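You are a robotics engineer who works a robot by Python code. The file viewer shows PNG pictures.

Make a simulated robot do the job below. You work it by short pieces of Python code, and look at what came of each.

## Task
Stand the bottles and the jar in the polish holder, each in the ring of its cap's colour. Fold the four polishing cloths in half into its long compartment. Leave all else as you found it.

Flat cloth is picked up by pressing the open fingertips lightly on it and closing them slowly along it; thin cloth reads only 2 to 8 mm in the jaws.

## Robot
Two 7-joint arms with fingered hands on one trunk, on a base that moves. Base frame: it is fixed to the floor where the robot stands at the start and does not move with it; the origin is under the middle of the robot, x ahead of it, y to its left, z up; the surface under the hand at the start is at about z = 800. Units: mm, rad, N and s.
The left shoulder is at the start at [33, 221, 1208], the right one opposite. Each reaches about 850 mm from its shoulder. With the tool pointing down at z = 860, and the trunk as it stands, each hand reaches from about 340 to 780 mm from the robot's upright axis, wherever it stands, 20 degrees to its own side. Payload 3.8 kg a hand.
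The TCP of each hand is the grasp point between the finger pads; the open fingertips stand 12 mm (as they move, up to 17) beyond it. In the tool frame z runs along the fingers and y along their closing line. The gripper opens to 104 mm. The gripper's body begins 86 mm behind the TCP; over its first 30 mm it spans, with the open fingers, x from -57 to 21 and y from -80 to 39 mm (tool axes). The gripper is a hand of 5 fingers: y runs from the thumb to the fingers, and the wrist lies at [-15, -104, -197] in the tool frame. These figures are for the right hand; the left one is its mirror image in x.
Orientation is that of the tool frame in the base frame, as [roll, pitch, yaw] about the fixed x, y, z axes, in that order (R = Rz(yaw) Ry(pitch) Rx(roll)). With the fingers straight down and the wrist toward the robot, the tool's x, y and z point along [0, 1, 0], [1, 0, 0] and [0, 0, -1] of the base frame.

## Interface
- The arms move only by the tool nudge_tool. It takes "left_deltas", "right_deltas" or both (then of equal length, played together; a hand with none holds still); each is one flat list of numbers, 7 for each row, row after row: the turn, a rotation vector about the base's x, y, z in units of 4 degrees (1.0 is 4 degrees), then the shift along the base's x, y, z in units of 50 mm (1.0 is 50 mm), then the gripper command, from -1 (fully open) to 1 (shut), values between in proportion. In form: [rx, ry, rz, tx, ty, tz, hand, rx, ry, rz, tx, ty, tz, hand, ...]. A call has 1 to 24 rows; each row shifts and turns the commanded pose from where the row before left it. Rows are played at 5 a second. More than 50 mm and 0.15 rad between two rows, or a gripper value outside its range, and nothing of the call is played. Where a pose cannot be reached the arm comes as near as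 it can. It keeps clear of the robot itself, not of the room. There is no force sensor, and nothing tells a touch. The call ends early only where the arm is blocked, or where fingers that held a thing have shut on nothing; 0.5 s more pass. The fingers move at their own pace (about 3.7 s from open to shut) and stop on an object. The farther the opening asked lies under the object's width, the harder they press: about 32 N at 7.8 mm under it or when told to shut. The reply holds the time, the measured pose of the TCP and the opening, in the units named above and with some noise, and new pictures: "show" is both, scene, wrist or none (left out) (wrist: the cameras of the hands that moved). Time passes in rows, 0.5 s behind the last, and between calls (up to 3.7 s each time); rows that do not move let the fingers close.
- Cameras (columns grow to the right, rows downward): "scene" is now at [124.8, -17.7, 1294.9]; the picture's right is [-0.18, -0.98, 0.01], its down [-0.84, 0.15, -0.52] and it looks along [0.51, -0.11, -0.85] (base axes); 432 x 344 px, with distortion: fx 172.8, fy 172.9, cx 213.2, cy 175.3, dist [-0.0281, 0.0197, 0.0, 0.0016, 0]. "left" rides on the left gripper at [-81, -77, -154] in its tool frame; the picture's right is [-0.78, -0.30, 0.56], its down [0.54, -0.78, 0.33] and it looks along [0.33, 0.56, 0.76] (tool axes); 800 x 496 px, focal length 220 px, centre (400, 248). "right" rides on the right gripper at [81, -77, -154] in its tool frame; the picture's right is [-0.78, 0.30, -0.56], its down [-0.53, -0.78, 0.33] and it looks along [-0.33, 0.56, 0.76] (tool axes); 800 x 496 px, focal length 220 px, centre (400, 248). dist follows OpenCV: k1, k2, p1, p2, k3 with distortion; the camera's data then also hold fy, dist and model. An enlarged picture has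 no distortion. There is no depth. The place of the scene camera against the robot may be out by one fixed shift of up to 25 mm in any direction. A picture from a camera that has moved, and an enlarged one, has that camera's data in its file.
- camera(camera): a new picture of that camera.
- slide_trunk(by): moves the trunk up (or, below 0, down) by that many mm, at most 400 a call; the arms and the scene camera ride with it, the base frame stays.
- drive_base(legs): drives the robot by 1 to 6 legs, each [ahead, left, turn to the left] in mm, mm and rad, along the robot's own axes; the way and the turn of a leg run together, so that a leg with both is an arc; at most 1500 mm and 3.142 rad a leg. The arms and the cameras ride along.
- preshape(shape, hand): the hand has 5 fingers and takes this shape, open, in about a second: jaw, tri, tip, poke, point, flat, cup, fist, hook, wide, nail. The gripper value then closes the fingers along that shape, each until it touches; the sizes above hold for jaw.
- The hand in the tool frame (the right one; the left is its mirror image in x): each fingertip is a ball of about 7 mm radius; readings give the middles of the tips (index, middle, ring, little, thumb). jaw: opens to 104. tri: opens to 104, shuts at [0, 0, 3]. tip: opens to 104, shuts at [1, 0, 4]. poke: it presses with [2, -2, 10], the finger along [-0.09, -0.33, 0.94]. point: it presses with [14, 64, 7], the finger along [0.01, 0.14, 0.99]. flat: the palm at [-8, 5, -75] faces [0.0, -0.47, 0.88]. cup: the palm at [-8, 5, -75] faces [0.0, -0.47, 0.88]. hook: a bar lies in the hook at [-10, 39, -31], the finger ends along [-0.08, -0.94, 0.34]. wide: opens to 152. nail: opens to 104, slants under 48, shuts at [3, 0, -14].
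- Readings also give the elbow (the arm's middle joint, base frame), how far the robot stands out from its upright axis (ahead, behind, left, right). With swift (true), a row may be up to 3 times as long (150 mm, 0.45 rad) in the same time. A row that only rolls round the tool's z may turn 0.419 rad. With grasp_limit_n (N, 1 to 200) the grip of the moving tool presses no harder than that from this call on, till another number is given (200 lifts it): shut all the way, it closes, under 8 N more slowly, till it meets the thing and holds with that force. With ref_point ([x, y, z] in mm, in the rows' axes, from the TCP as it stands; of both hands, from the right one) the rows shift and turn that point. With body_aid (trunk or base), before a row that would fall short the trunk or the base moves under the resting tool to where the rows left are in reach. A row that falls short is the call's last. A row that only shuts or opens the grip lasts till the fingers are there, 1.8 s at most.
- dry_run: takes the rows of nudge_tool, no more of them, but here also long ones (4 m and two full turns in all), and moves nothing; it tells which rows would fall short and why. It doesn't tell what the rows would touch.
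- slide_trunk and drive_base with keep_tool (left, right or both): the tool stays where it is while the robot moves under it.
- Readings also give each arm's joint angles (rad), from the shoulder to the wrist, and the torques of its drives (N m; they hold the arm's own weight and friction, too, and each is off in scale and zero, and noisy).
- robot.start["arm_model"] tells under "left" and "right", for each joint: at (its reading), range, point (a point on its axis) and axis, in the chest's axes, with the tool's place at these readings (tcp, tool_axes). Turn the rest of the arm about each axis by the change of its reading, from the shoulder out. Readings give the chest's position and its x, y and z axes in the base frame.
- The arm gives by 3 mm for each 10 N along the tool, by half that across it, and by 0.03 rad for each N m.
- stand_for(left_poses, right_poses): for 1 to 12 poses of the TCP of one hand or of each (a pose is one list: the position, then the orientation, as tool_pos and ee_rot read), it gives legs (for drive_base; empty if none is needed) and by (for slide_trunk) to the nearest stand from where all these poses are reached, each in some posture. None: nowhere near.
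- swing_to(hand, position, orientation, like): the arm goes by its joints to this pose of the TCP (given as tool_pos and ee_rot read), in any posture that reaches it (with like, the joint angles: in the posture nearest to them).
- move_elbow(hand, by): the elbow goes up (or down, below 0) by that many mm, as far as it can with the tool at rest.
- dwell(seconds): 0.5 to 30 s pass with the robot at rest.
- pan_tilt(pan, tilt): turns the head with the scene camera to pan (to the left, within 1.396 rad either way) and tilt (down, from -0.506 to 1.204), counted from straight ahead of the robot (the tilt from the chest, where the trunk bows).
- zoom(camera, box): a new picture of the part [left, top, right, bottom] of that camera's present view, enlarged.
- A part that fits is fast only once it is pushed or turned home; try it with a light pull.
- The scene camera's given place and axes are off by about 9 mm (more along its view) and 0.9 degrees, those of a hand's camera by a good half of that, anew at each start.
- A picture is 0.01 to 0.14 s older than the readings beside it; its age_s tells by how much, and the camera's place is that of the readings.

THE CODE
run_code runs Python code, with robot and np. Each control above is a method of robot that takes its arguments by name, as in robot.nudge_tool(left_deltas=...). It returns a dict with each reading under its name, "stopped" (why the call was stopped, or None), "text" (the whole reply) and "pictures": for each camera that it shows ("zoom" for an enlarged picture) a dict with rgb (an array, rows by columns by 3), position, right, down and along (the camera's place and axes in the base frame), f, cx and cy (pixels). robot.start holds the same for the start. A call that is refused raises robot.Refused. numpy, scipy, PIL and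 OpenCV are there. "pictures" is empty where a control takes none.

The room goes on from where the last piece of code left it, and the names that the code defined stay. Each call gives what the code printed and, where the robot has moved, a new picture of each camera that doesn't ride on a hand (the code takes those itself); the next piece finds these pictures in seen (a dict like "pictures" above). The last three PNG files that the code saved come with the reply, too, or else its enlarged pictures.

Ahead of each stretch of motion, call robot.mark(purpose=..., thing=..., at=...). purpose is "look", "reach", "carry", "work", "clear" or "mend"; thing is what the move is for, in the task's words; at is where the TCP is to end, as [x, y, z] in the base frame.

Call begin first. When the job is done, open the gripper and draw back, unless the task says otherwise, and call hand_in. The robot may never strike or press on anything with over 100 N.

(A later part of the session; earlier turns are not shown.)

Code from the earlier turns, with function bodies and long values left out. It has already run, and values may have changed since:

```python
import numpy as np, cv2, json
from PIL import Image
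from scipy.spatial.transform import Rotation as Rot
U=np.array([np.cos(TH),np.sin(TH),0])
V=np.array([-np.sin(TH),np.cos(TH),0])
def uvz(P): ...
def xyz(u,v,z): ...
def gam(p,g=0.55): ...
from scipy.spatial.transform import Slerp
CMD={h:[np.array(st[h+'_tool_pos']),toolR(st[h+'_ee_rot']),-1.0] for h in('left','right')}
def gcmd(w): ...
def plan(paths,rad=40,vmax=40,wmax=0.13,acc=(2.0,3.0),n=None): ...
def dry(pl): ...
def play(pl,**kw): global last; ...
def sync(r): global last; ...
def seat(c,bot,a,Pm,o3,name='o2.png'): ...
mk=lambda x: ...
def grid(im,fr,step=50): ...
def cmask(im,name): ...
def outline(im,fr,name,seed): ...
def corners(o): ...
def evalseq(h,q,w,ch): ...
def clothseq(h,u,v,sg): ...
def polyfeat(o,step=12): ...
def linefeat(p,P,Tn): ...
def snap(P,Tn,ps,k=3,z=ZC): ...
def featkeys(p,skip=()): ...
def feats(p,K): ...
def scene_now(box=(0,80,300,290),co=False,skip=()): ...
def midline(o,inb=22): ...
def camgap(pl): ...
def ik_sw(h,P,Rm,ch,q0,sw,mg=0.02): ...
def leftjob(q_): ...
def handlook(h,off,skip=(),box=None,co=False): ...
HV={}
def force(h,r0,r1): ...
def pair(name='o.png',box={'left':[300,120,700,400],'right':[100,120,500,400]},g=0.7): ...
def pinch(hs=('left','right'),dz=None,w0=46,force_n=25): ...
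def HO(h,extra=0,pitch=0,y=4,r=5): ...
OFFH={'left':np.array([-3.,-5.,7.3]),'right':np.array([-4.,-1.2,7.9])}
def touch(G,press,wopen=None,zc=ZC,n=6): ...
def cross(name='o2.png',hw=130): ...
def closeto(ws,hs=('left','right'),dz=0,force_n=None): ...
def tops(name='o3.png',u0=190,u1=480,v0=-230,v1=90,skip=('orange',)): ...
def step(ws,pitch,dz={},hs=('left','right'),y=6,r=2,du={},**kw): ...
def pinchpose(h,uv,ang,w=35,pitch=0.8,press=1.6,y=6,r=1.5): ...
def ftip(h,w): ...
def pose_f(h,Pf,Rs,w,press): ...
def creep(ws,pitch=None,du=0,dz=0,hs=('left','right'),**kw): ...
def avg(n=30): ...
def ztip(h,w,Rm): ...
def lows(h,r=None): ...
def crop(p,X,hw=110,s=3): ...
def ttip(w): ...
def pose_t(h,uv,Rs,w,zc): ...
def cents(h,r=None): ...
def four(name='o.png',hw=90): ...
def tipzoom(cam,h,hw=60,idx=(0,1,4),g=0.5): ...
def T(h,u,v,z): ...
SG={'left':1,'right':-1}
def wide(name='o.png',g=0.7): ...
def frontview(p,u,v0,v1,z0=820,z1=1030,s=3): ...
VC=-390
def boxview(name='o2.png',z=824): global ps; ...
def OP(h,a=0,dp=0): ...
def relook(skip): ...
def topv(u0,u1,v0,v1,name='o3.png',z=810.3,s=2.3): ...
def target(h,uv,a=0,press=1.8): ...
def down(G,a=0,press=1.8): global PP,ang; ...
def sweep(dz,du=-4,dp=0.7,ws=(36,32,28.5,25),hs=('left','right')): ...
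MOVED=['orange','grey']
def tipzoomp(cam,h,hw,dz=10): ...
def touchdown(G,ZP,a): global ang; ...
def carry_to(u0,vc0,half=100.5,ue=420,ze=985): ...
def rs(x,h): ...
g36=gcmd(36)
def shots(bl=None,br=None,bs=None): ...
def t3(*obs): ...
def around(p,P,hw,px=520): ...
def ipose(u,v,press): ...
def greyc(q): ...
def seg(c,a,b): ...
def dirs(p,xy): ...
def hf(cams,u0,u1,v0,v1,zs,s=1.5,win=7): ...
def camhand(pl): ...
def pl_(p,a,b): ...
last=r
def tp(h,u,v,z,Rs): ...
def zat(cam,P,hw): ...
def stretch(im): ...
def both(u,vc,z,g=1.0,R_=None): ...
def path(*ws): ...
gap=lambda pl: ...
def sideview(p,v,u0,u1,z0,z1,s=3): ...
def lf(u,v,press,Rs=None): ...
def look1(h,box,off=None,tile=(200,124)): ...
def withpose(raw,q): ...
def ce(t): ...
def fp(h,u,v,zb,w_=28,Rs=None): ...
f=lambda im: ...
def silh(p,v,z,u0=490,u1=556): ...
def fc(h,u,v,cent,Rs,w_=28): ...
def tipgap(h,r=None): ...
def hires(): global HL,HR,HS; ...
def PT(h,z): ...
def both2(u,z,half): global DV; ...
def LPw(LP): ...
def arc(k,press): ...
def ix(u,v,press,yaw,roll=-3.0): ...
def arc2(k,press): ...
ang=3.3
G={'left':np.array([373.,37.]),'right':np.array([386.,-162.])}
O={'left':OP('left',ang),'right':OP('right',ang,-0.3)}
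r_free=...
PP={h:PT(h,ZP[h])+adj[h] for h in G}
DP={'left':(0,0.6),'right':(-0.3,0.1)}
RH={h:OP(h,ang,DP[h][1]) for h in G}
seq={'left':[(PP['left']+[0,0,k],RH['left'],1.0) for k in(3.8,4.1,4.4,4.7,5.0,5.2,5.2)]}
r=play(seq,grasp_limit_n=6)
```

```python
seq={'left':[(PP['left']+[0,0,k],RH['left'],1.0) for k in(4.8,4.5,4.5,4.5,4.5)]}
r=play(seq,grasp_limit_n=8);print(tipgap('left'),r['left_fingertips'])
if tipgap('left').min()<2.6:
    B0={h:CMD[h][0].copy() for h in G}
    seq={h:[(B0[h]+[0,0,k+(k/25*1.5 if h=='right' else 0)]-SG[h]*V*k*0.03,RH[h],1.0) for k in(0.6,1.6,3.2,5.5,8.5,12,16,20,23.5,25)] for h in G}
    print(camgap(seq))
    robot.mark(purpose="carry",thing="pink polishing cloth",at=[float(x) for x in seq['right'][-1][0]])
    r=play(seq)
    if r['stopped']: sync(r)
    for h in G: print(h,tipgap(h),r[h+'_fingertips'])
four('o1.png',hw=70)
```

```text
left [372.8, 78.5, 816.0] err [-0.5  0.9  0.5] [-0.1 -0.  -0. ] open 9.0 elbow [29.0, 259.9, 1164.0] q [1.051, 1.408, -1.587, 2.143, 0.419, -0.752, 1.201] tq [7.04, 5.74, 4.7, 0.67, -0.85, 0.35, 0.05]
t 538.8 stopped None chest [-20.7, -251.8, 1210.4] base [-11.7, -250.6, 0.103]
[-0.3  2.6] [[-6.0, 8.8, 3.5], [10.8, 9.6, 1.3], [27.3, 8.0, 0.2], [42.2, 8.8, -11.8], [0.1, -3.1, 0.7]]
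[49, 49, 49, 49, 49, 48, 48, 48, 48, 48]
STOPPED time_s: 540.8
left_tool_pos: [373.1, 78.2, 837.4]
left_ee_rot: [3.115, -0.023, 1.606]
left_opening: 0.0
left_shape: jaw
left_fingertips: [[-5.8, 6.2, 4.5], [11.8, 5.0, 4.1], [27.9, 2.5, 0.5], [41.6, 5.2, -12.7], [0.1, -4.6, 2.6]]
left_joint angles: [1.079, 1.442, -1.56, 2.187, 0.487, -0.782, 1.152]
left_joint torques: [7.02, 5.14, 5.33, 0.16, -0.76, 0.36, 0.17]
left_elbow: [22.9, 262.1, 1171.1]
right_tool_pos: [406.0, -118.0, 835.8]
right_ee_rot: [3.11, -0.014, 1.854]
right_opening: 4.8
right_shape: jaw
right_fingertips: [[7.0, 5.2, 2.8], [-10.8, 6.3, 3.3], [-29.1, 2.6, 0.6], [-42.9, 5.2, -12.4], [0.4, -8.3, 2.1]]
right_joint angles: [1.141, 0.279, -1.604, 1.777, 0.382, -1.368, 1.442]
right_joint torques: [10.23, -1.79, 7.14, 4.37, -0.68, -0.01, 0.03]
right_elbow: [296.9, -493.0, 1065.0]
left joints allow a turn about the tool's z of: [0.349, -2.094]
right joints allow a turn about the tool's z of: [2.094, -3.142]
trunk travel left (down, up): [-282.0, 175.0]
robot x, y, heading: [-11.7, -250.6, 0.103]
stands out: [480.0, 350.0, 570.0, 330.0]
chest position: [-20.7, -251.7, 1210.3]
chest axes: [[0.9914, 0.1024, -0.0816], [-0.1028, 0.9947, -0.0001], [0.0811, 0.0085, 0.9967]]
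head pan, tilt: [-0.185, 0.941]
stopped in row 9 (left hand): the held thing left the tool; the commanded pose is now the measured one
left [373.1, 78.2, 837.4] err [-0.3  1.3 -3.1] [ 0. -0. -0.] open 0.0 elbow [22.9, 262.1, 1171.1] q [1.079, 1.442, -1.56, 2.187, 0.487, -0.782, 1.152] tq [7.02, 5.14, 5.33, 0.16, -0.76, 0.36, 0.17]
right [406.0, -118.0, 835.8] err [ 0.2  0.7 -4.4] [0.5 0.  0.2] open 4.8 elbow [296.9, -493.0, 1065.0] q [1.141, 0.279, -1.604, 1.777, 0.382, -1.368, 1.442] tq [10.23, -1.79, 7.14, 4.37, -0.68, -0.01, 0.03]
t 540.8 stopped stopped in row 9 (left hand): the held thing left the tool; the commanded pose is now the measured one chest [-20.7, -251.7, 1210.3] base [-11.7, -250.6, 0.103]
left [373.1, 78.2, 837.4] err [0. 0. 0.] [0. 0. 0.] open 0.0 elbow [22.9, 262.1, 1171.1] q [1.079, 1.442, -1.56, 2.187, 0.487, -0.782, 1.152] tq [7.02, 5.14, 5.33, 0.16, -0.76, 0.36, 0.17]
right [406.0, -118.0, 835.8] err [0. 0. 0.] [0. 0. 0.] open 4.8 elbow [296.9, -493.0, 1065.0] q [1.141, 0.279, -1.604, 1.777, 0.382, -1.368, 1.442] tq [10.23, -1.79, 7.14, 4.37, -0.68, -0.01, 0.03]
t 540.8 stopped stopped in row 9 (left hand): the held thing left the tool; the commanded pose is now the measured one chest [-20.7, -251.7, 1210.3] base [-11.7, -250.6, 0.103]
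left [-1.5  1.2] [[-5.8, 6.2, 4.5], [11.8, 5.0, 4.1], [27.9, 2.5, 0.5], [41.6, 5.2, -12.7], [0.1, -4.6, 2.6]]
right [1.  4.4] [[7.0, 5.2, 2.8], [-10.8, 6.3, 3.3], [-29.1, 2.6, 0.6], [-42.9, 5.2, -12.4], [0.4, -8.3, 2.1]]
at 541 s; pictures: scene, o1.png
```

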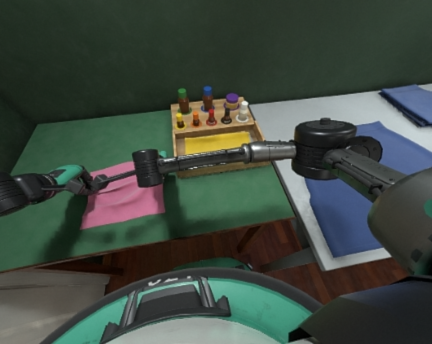

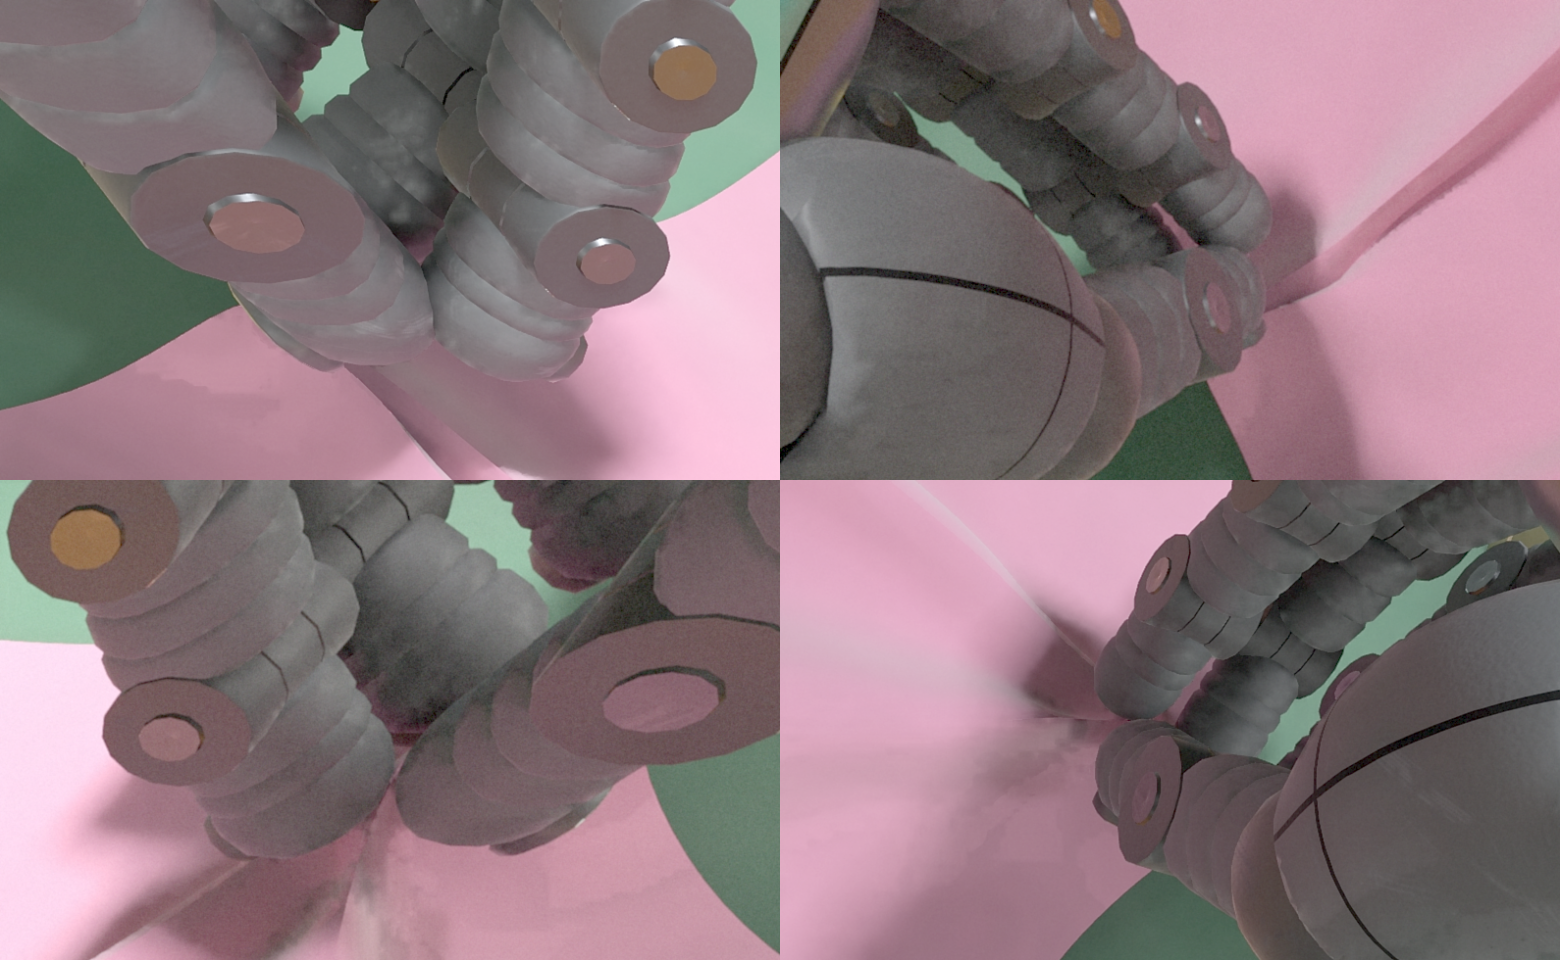

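```python
robot.mark(purpose="mend",thing="pink polishing cloth",at=[float(x) for x in PP['left']])
P0=CMD['left'][0].copy()
r=play({'left':[(P0,O['left'],g36)]*2});r_free=r
if r['stopped']: sync(r)
print(r['left_fingertips'])
relook(tuple(MOVED));topv(230,520,-220,110,s=2.3)
hires_=[withpose(zat(c,xyz(372,35,815),45),HV[c]) for c in('left','right')]
Q=[around(p,xyz(372,35,815),42) for p in hires_];Image.fromarray(np.hstack([gam(q,0.9)['rgb'] for q in Q])).save('o1.png')
```

```text
left [373.0, 78.4, 837.6] err [-0.1  0.2  0.2] [ 0.  -0.1 -0. ] open 31.8 elbow [23.8, 262.3, 1171.1] q [1.082, 1.438, -1.559, 2.185, 0.504, -0.787, 1.138] tq [6.99, 5.15, 5.26, 0.89, -0.86, 0.41, 0.12]
t 541.7 stopped None chest [-20.7, -251.7, 1210.3] base [-11.7, -250.6, 0.103]
[[-5.9, 25.0, 4.0], [12.0, 24.9, 3.6], [27.8, 24.2, -0.4], [42.3, 25.6, -11.9], [-0.3, -24.9, 3.3]]
reg [-0.2 -0.  -0.6] [ 0.08  0.06 -0.03] n 33 inl 33 med 0.07
true-told [-5.5 -5.4  7.1] [ 0.08  0.06 -0.03]
left tcp [372.9  36.  844.7] tips [[397.5, 28.6, 841.0], [398.6, 46.4, 841.8], [401.0, 76.3, 858.0], [348.1, 37.4, 841.0]]
reg [0.3 0.  0.7] [-0.19 -0.08  0.08] n 31 inl 31 med 0.06
true-told [-5.1 -3.5  7.2] [-0.19 -0.08  0.08]
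right tcp [ 386.8 -161.   842.6] tips [[390.7, -153.2, 840.1], [395.0, -170.5, 839.4], [399.3, -202.5, 854.7], [378.6, -162.1, 840.3]]
at 542 s; pictures: scene, o3.png, o1.png
```

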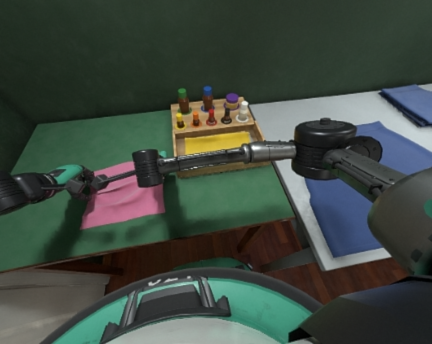

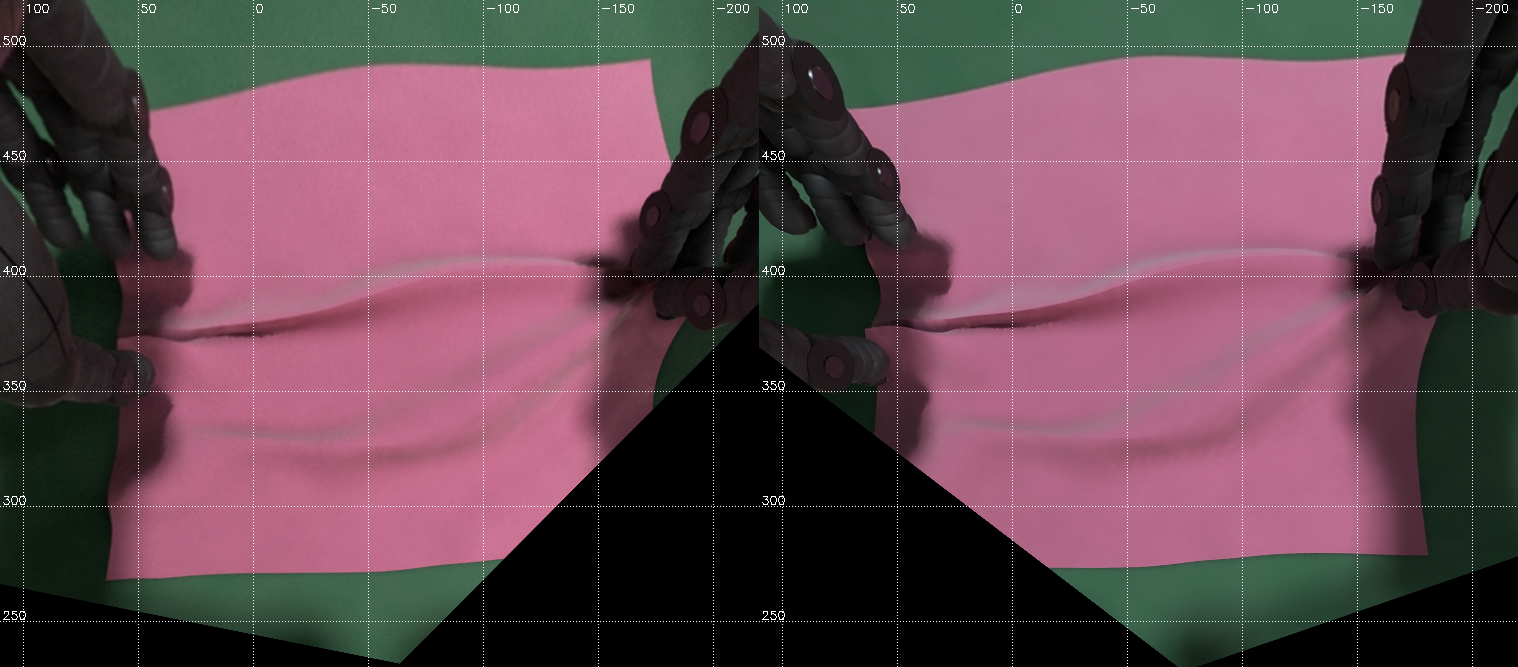

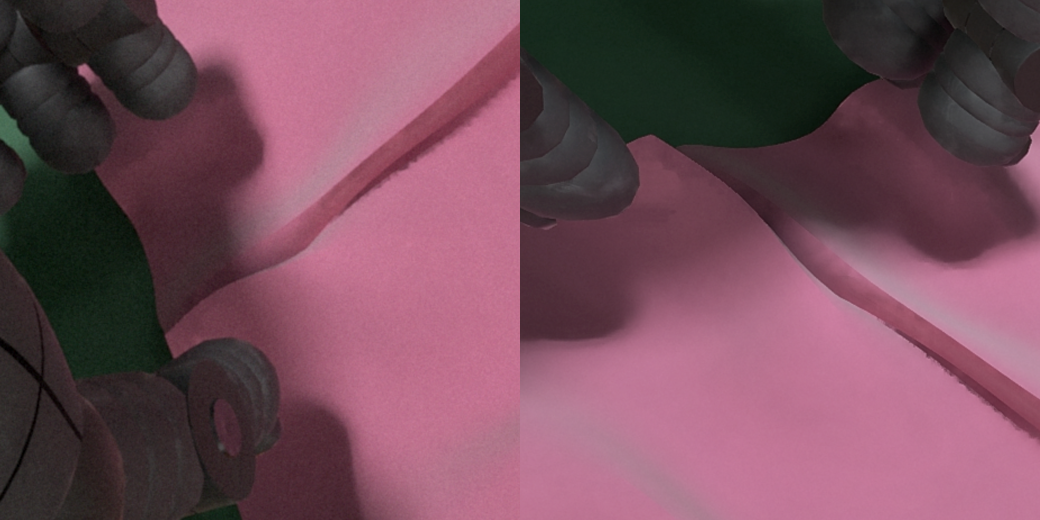

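```python
PP['left']=PP['left']+U*(-1.0)+[0,0,0.4]-V*1.0
seq={'left':[(PP['left']+[0,0,k],O['left'],g36) for k in(21,13,6,2,0.3,0)]+[(PP['left'],OP('left',ang,0.6*k),gcmd(w_)) for k,w_ in((0.25,31),(0.5,26),(0.75,21),(1,16),(1,16))]}
print(camgap({'left':seq['left'],'right':[CMD['right']]*11}))
r=play(seq,grasp_limit_n=6)
if r['stopped']: sync(r)
print(cents('left'),force('left',r_free,r).round(1),tipgap('left'),r['left_fingertips'])
four('o1.png',hw=60)
```

```text
[48, 50, 52, 54, 55, 55, 55, 55, 55, 55, 55]
left [373.2, 75.8, 813.5] err [ 0.8 -0.7  2.1] [-0.1 -0.2 -0.1] open 26.4 elbow [31.0, 260.1, 1160.9] q [1.03, 1.4, -1.573, 2.14, 0.401, -0.754, 1.213] tq [5.18, 4.82, 4.17, 0.26, -0.33, 0.09, 0.12]
t 544.4 stopped None chest [-21.2, -252.1, 1210.3] base [-11.7, -250.6, 0.103]
[809.9 811.6 814.9 826.5 811.2] [ 1.1 -0.   3.4] [21.6 22. ] [[-5.4, 19.4, 4.0], [10.9, 18.7, 2.6], [27.9, 17.2, -0.3], [42.7, 17.8, -11.6], [0.3, -15.7, 1.9]]
at 545 s; pictures: scene, o1.png
```

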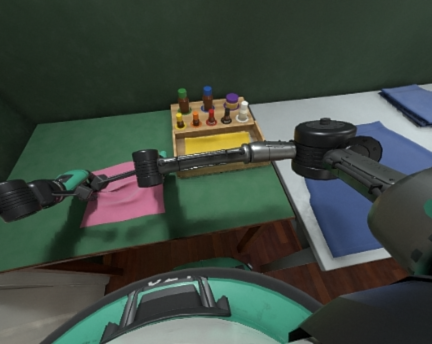

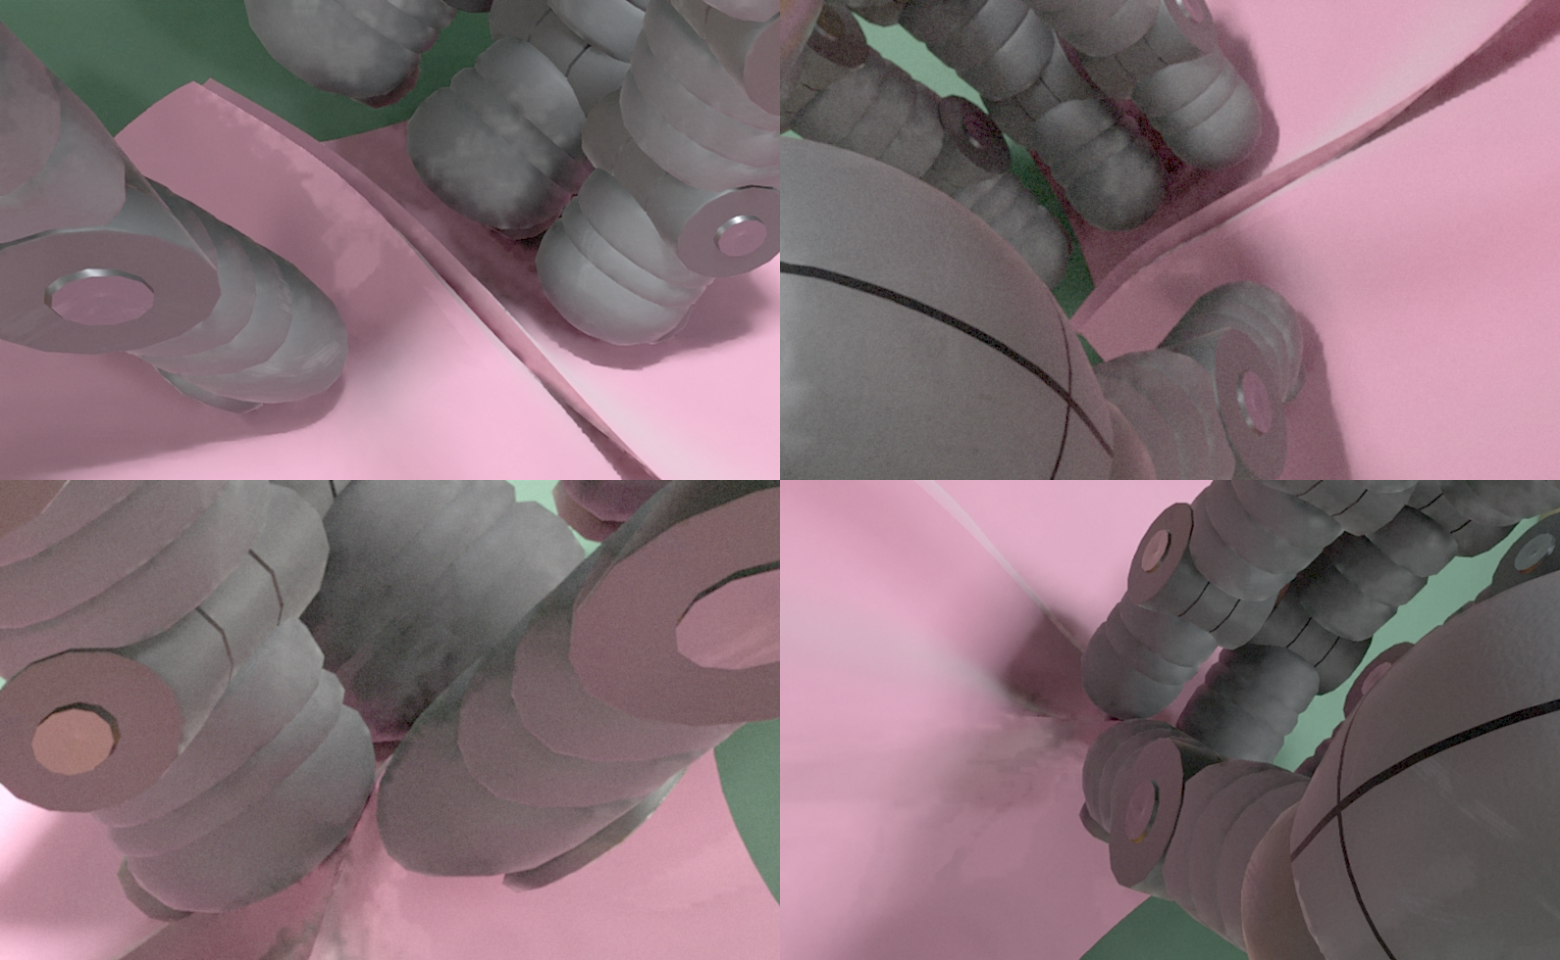

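```python
seq={'left':[(PP['left']+[0,0,k],RH['left'],g) for k,g in((0.6,gcmd(16)),(1.6,gcmd(16)),(2.6,gcmd(16)),(3.2,gcmd(16)),(3.2,1.0),(3.2,1.0),(3.2,1.0))]}
r=play(seq,grasp_limit_n=7)
if r['stopped']: sync(r)
print(tipgap('left'),r['left_fingertips'])
four('o1.png',hw=60)
```

```text
left [372.0, 76.9, 814.2] err [-0.4  0.4 -0.4] [-0.1 -0.1 -0. ] open 8.8 elbow [30.2, 259.9, 1162.1] q [1.03, 1.405, -1.573, 2.145, 0.407, -0.754, 1.21] tq [6.62, 5.49, 5.3, 0.91, -0.86, 0.35, 0.1]
t 546.9 stopped None chest [-20.6, -251.7, 1210.3] base [-11.7, -250.6, 0.103]
[2.6 6.6] [[-6.5, 9.5, 3.0], [11.0, 10.6, 2.9], [28.2, 7.5, 0.2], [43.2, 9.5, -11.9], [-1.0, -6.0, 1.1]]
at 547 s; pictures: scene, o1.png
```

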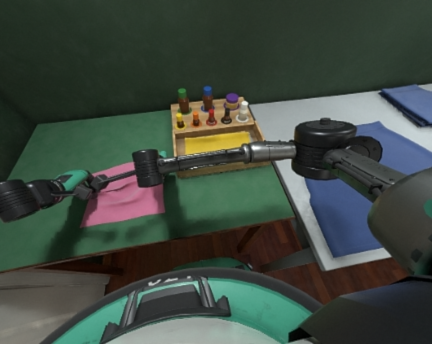

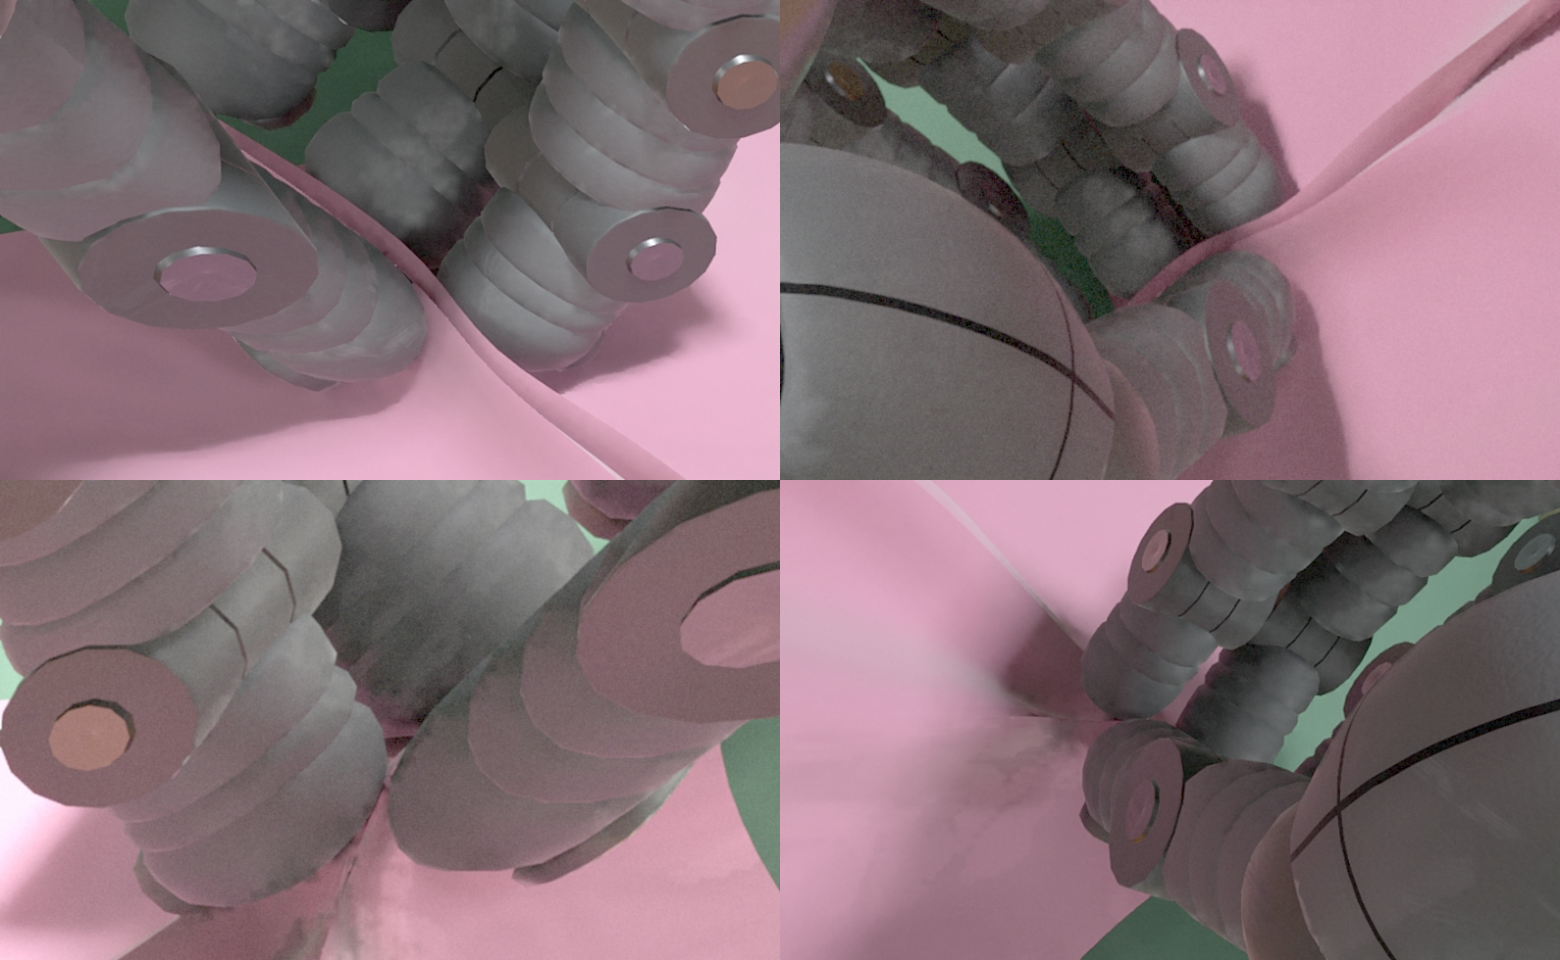

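```python
OFFH['left']=np.array([-5.,-5.7,7.0]);OFFH['right']=np.array([-5.2,-3.8,5.6])
R1={'left':HO('left',0,0,7,2.5),'right':HO('right',0,0,7,3.5)}
Rm_={h:Slerp([0,1],Rot.from_matrix([CMD[h][1],R1[h]]))(0.6).as_matrix() for h in G}
R0s={h:CMD[h][1].copy() for h in G};RH=R1;DV={'left':96.5,'right':-96.5}
first={'left':(CMD['left'][0]+[0,0,24],R0s['left'],1.0),'right':(CMD['right'][0]+[0,0,5],R0s['right'],1.0)}
w=path(first,both(378,-65,900,R_=Rm_),both(372,-75,964))
pl=plan(w,rad=15,vmax=12,acc=(4,3));d=dry(pl);print(d,camgap(pl),gap(pl))
if 'every row' in d and min(camgap(pl))>=46:
    robot.mark(purpose="carry",thing="pink polishing cloth",at=[float(x) for x in w['right'][-1][0]])
    r=play(pl)
    if r['stopped']: sync(r)
    for h in G: print(h,tipgap(h),r[h+'_fingertips'])
    relook(tuple(MOVED));ps=scene_now(box=(40,80,300,260),skip=tuple(MOVED))
    Q=[around(p,xyz(372,-75,900),165) for p in(HV['left'],HV['right'],ps)]
    Image.fromarray(np.hstack([q['rgb'] for q in Q])).save('o1.png')
    Image.fromarray(np.hstack([frontview(p,372,-225,75,z0=800,z1=1000,s=1.7) for p in(HV['left'],HV['right'],ps)])).save('o2.png')
```

```text
every row is in reach
left fingertips at the last pose, as now bent (base frame): [[383.0, 58.0, 958.0], [383.0, 75.0, 957.0], [381.0, 92.0, 959.0], [383.0, 107.0, 971.0], [367.0, 63.0, 960.0]]
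right fingertips at the last pose, as now bent (base frame): [[397.0, -123.0, 960.0], [401.0, -140.0, 959.0], [401.0, -157.0, 960.0], [407.0, -172.0, 972.0], [385.0, -132.0, 961.0]] [53, 52, 50, 49, 50, 52, 53, 55, 57, 58, 59, 60, 61, 63, 63, 64] [198, 198, 197, 197, 196, 196, 195, 195, 195, 194, 194, 194, 194, 194, 194, 194]
left [373.2, 64.4, 960.6] err [ 0.2 -0.  -0.4] [-0.  -0.1  0.1] open 7.0 elbow [-5.8, 266.1, 1202.1] q [1.239, 1.574, -1.332, 2.328, 1.023, -0.925, 0.822] tq [6.31, 4.32, 5.69, -1.18, -0.64, 0.69, 0.13]
right [392.6, -130.4, 962.0] err [ 0.1 -0.5 -0.4] [-0.2  0.2  0.2] open 3.4 elbow [313.8, -504.0, 1103.1] q [1.264, 0.319, -1.384, 1.991, 0.616, -1.63, 1.417] tq [10.27, -1.37, 7.05, 2.86, -0.79, 0.12, 0.03]
t 550.7 stopped None chest [-20.6, -251.7, 1210.0] base [-11.7, -250.6, 0.103]
left [2.3 5.8] [[-5.9, 9.2, 4.2], [11.4, 9.3, 3.3], [27.4, 5.0, -0.3], [41.6, 7.1, -11.9], [-1.0, -6.0, 1.1]]
right [1.6 3.2] [[6.4, 6.8, 3.8], [-10.8, 6.3, 3.3], [-28.1, 2.4, 0.5], [-43.0, 4.3, -12.3], [-0.2, -7.1, 1.2]]
reg [ 1.9 -0.6  0.1] [0.02 0.35 0.05] n 182 inl 182 med 0.18
true-told [-4.1 -6.2  6.7] [0.02 0.35 0.05]
left tcp [373.   21.1 967.3] tips [[381.5, 13.9, 963.4], [383.6, 31.1, 963.5], [385.1, 62.0, 977.4], [367.0, 20.8, 966.2]]
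reg [-0.9  0.  -1. ] [-0.16 -0.22  0.53] n 90 inl 89 med 0.09
true-told [-5.  -3.4  5.1] [-0.16 -0.22  0.53]
right tcp [ 372.3 -171.8  967.1] tips [[378.2, -164.4, 963.7], [379.9, -181.5, 963.2], [382.1, -214.5, 976.9], [365.3, -172.8, 965.9]]
reg [0.2 0.2 1.8] [-0.03  0.09  0.01] n 93 inl 92 med 0.24
at 552 s; pictures: scene, o1.png, o2.png
```

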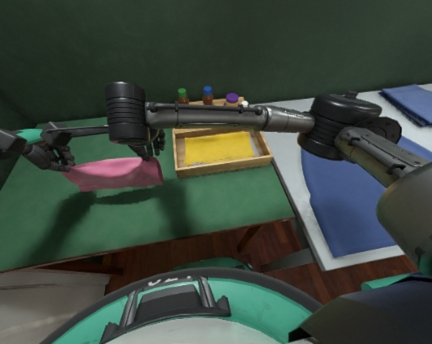

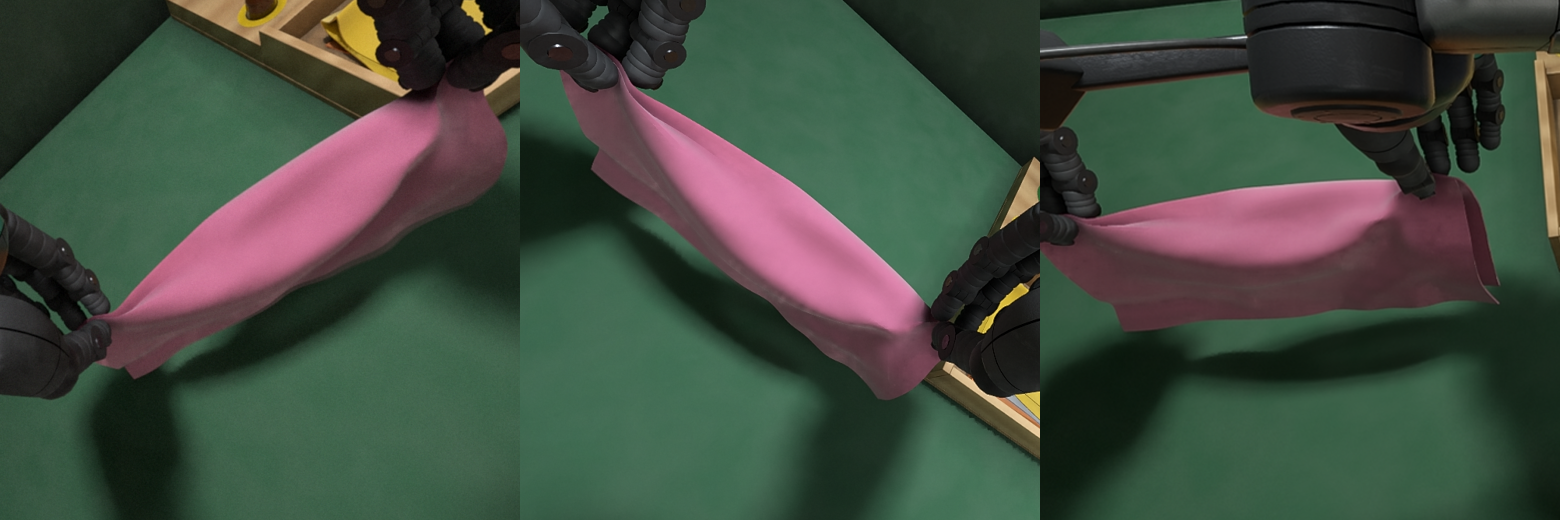

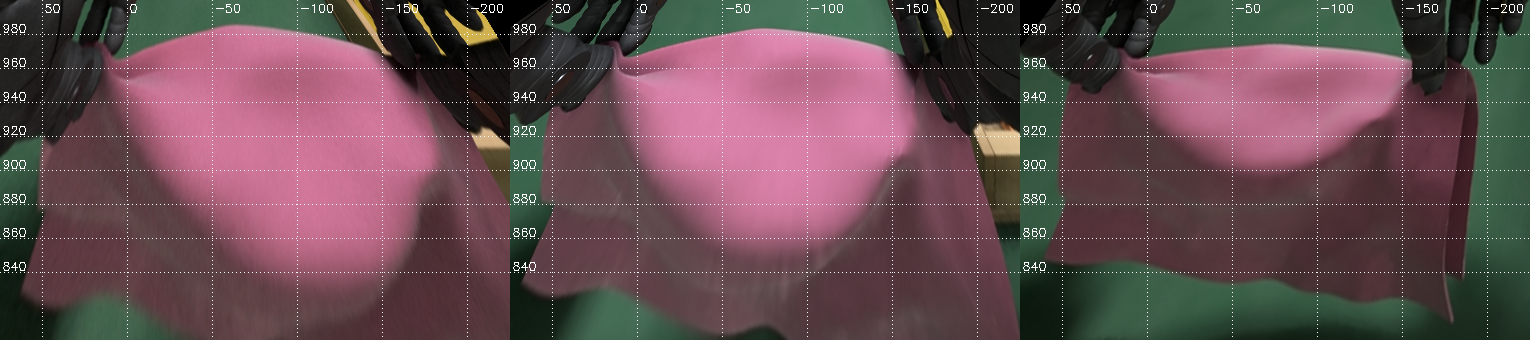

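```python
pl_=robot.camera(camera='left')['pictures']['left']['rgb'];pr_=robot.camera(camera='right')['pictures']['right']['rgb'];psn=robot.camera(camera='scene')['pictures']['scene']['rgb']
from PIL import Image
Image.fromarray(np.vstack([pl_,pr_])).save('o1.png')
Image.fromarray(psn).resize((1296,1032),Image.LANCZOS).save('o2.png')
print(U,V,last['text'])
```

```text
[0.99500417 0.09983342 0.        ] [-0.09983342  0.99500417  0.        ] time_s: 550.7
left_tool_pos: [373.2, 64.4, 960.6]
left_ee_rot: [3.14, 0.044, 1.55]
left_opening: 7.0
left_shape: jaw
left_fingertips: [[-5.9, 9.2, 4.2], [11.4, 9.3, 3.3], [27.4, 5.0, -0.3], [41.6, 7.1, -11.9], [-1.0, -6.0, 1.1]]
left_joint angles: [1.239, 1.574, -1.332, 2.328, 1.023, -0.925, 0.822]
left_joint torques: [6.31, 4.32, 5.69, -1.18, -0.64, 0.69, 0.13]
left_elbow: [-5.8, 266.1, 1202.1]
right_tool_pos: [392.6, -130.4, 962.0]
right_ee_rot: [-3.138, -0.058, 1.797]
right_opening: 3.4
right_shape: jaw
right_fingertips: [[6.4, 6.8, 3.8], [-10.8, 6.3, 3.3], [-28.1, 2.4, 0.5], [-43.0, 4.3, -12.3], [-0.2, -7.1, 1.2]]
right_joint angles: [1.264, 0.319, -1.384, 1.991, 0.616, -1.63, 1.417]
right_joint torques: [10.27, -1.37, 7.05, 2.86, -0.79, 0.12, 0.03]
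right_elbow: [313.8, -504.0, 1103.1]
left joints allow a turn about the tool's z of: [3.665, -2.094]
right joints allow a turn about the tool's z of: [1.745, -4.014]
trunk travel left (down, up): [-282.0, 175.0]
robot x, y, heading: [-11.7, -250.6, 0.103]
stands out: [470.0, 350.0, 580.0, 340.0]
chest position: [-20.6, -251.7, 1210.0]
chest axes: [[0.9914, 0.1024, -0.082], [-0.1028, 0.9947, -0.0001], [0.0815, 0.0085, 0.9966]]
head pan, tilt: [-0.185, 0.941]
at 552 s; pictures: o1.png, o2.png
```

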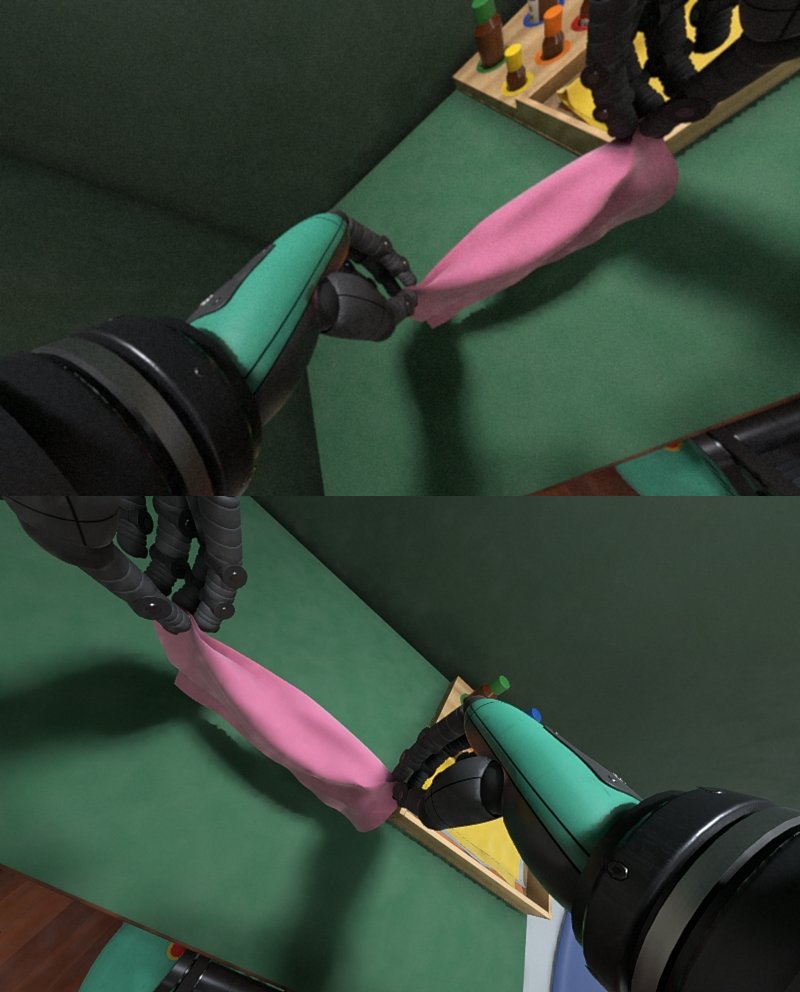

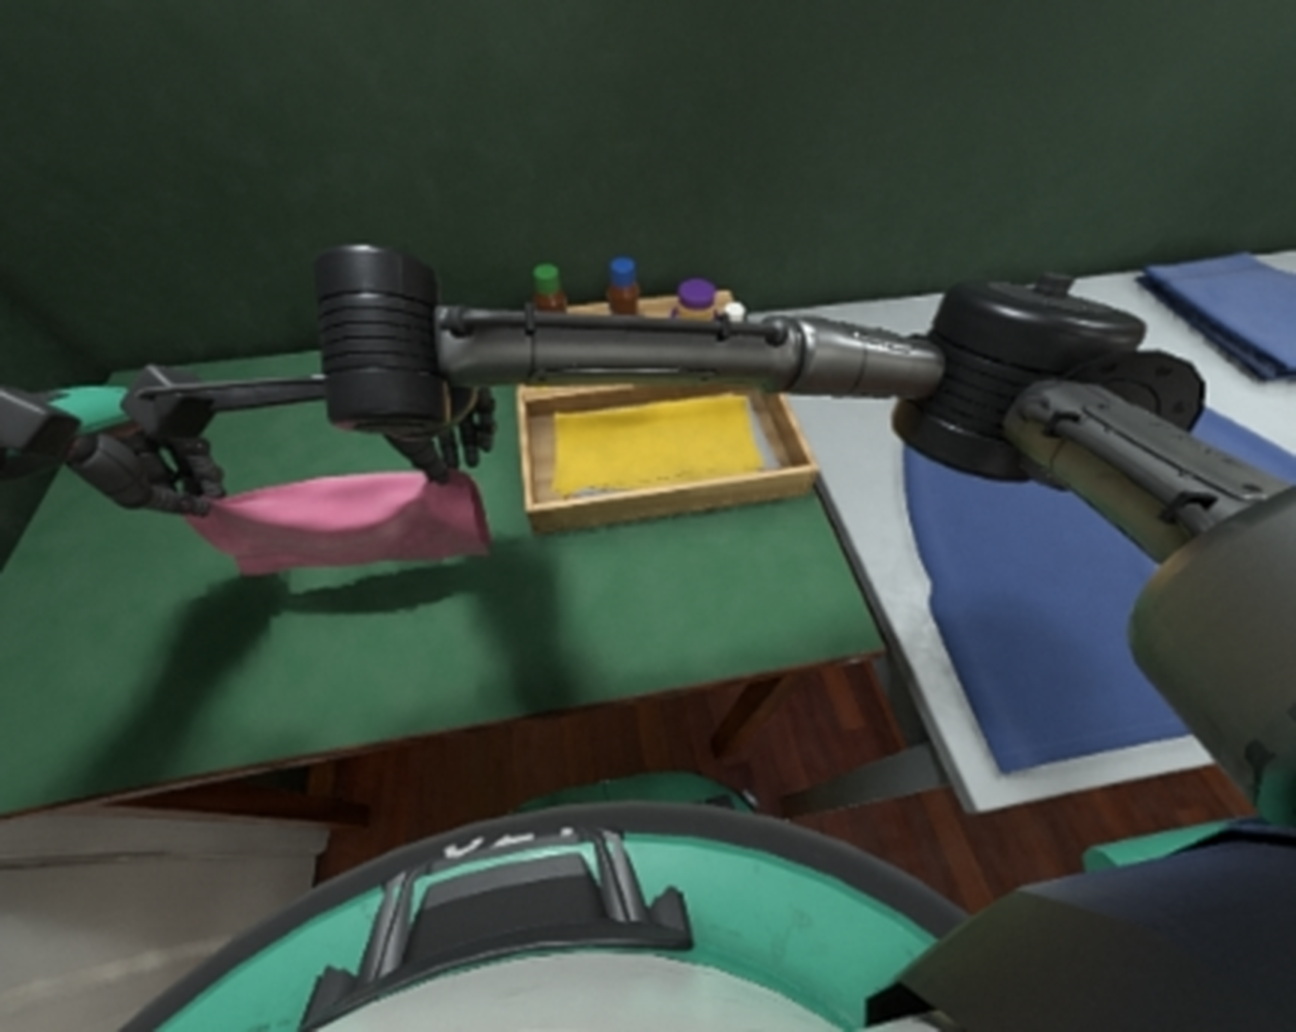

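```python
A0={h:CMD[h][0].copy() for h in CMD}
OFF0={h:OFFH[h].copy() for h in OFFH}
OFFH['left']=np.array([-5,-0.5,7.2]);OFFH['right']=np.array([-7.2,2.6,4.8])
DV={'left':97.5,'right':-97.5}
w=path({h:(A0[h]+[0,0,26]-55*V,RH[h],1.0) for h in A0},both(374,VC+30,992),both(371,VC,975))
pl=plan(w,rad=25,vmax=20)
print(len(pl['left']));print(dry(pl));print(camgap(pl))
print([round(float(np.linalg.norm(a[0]-b[0])),1) for a,b in zip(pl['left'],pl['right'])], np.linalg.norm(A0['left']-A0['right']))
print([uvz(a[0]+OFFH['left']).round(0).tolist() for a in pl['left']])
```

```text
20
every row is in reach
left fingertips at the last pose, as now bent (base frame): [[412.0, -260.0, 967.0], [412.0, -243.0, 968.0], [409.0, -226.0, 970.0], [411.0, -211.0, 981.0], [397.0, -254.0, 970.0]]
right fingertips at the last pose, as now bent (base frame): [[430.0, -444.0, 971.0], [433.0, -461.0, 971.0], [433.0, -478.0, 972.0], [438.0, -493.0, 984.0], [418.0, -453.0, 972.0]]
[64, 64, 64, 64, 64, 64, 64, 65, 65, 65, 65, 66, 66, 66, 67, 67, 67, 67, 67, 67]
[195.3, 195.3, 195.3, 195.4, 195.5, 195.8, 196.1, 196.4, 196.6, 196.9, 197.2, 197.4, 197.7, 198.0, 198.2, 198.6, 198.7, 198.7, 198.7, 198.7] 195.33101743202874
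[[373.0, 21.0, 971.0], [373.0, 8.0, 977.0], [373.0, -9.0, 985.0], [373.0, -27.0, 991.0], [373.0, -45.0, 994.0], [373.0, -63.0, 994.0], [373.0, -82.0, 995.0], [373.0, -100.0, 995.0], [373.0, -118.0, 995.0], [373.0, -137.0, 995.0], [373.0, -155.0, 995.0], [373.0, -173.0, 995.0], [374.0, -192.0, 995.0], [374.0, -210.0, 996.0], [374.0, -228.0, 996.0], [374.0, -247.0, 995.0], [373.0, -265.0, 992.0], [372.0, -280.0, 986.0], [371.0, -289.0, 981.0], [371.0, -292.0, 979.0]]
at 552 s; pictures: scene
```

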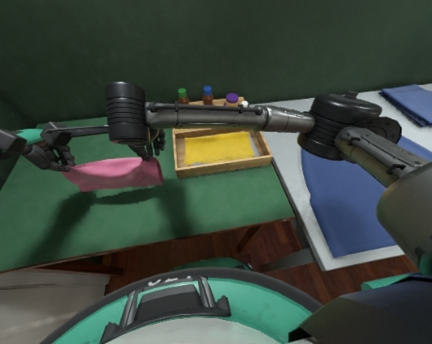

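```python
robot.mark(purpose='carry',thing='pink polishing cloth',at=[float(x) for x in pl['right'][-1][0]])
r=play(pl)
print(tipgap('left'),tipgap('right'))
relook(tuple(MOVED))
pl_=robot.camera(camera='left')['pictures']['left']['rgb'];pr_=robot.camera(camera='right')['pictures']['right']['rgb']
Image.fromarray(np.vstack([pl_,pr_])).save('o1.png')
z=robot.zoom(camera='scene',box=[130,80,330,240])['pictures']['zoom']['rgb'];Image.fromarray(z).save('o2.png')
```

```text
left [402.6, -253.4, 971.0] err [-0.8 -0.1 -0.8] [-0.1  0.1  0.1] open 7.0 elbow [252.0, 97.1, 1136.8] q [1.382, 0.442, -1.459, 2.086, 0.717, -1.581, 1.47] tq [10.93, -0.65, 5.84, 0.43, -1.24, 0.29, 0.16]
right [424.8, -452.3, 974.0] err [-0.3 -1.4 -0.2] [-0.2 -0.1 -0.1] open 3.4 elbow [115.9, -751.0, 1193.9] q [1.103, 1.508, -1.147, 2.367, 1.007, -1.018, 0.901] tq [5.77, 5.08, 6.8, 0.44, -0.44, 0.36, 0.05]
t 556.3 stopped None chest [-20.7, -252.0, 1210.3] base [-11.7, -250.6, 0.103]
[2.3 5.8] [1.6 3.2]
reg [-0.2  0.3 -1.2] [ 0.12  0.01 -0.07] n 286 inl 283 med 0.44
true-told [-5.1  0.   6.2] [ 0.12  0.01 -0.07]
left tcp [ 370.2 -291.8  977.2] tips [[378.6, -298.9, 973.2], [380.8, -281.7, 973.3], [382.3, -250.9, 987.2], [364.1, -292.1, 976.1]]
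reg [ 0.2 -0.5 -1.5] [-0.14 -0.12  0.48] n 297 inl 296 med 0.29
true-told [-6.2  2.5  3.6] [-0.14 -0.12  0.48]
right tcp [ 371.6 -489.3  977.6] tips [[377.5, -482.0, 974.2], [379.1, -499.1, 973.7], [381.1, -532.2, 987.4], [364.5, -490.3, 976.4]]
at 557 s; pictures: scene, o1.png, o2.png
```

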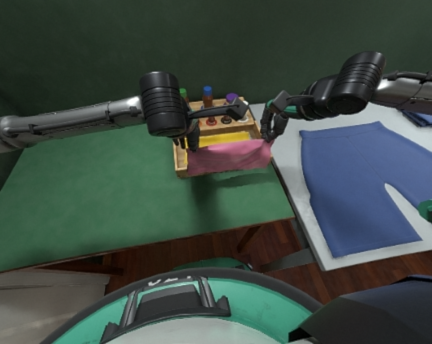

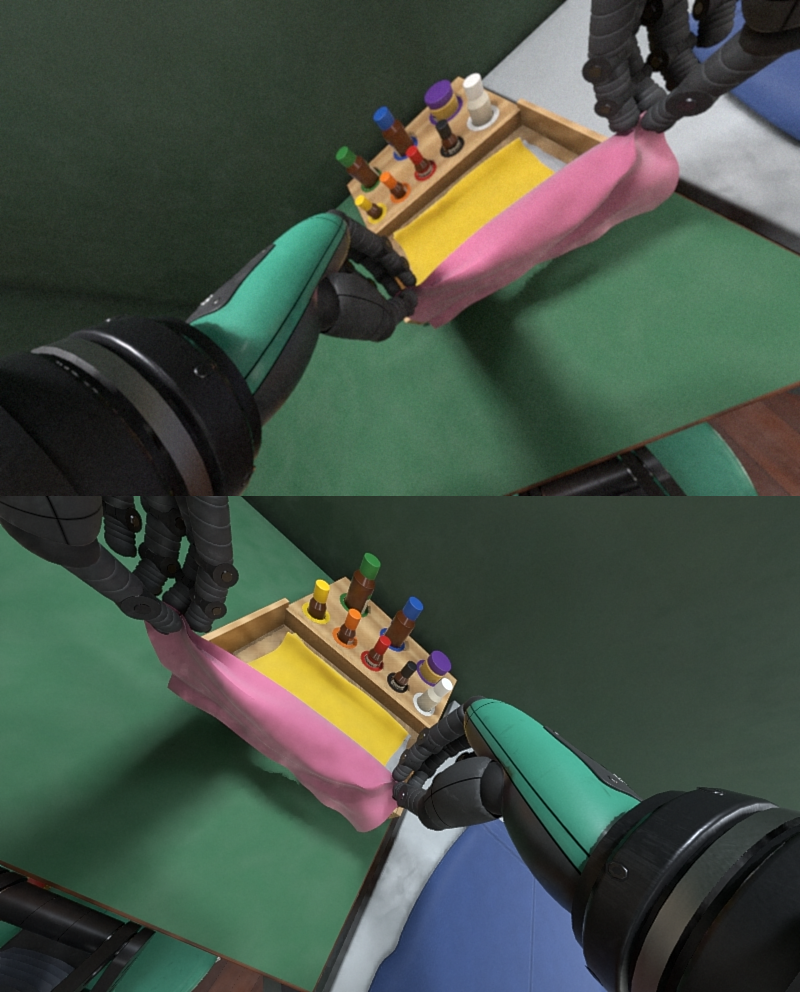

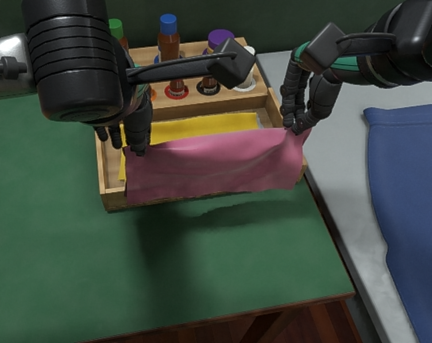

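```python
ps=scene_now(box=(100,40,330,230),skip=tuple(MOVED))
```

```text
reg [-0.8 -0.  -1.2] [-0.07 -0.07  0.09] n 159 inl 158 med 0.32
at 557 s; pictures: 4875_zoom.png, 4876_zoom.png, 4877_zoom.png
```

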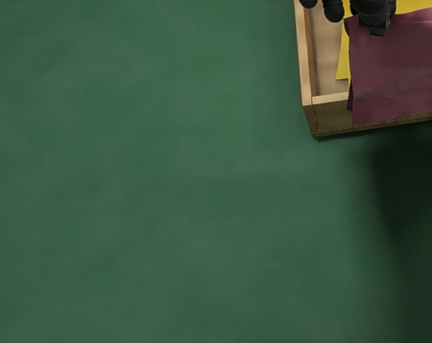

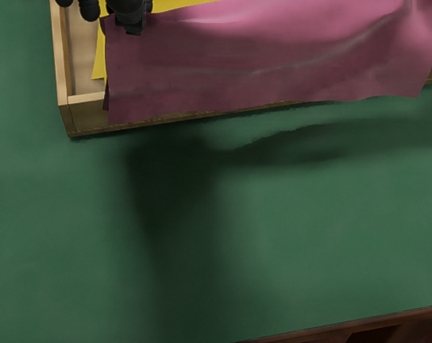

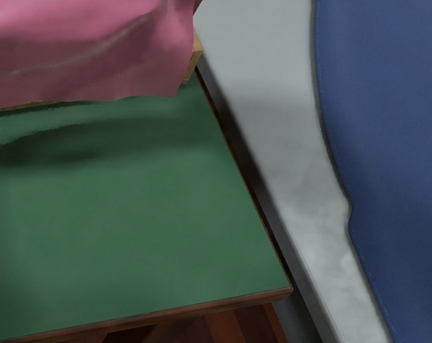

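```python
QL=[around(p,xyz(372,-285,905),85,px=480) for p in (ps,HV['left'],HV['right'])]
QR=[around(p,xyz(372,-500,905),85,px=480) for p in (ps,HV['left'],HV['right'])]
im=np.vstack([np.hstack([gam(q,0.7)['rgb'] for q in QL]),np.hstack([gam(q,0.7)['rgb'] for q in QR])])
Image.fromarray(im).save('o1.png')
Image.fromarray(frontview(gam(ps,0.7),368,-560,-220,820,1000,s=3)).save('o2.png')
```

```text
at 557 s; pictures: o1.png, o2.png
```

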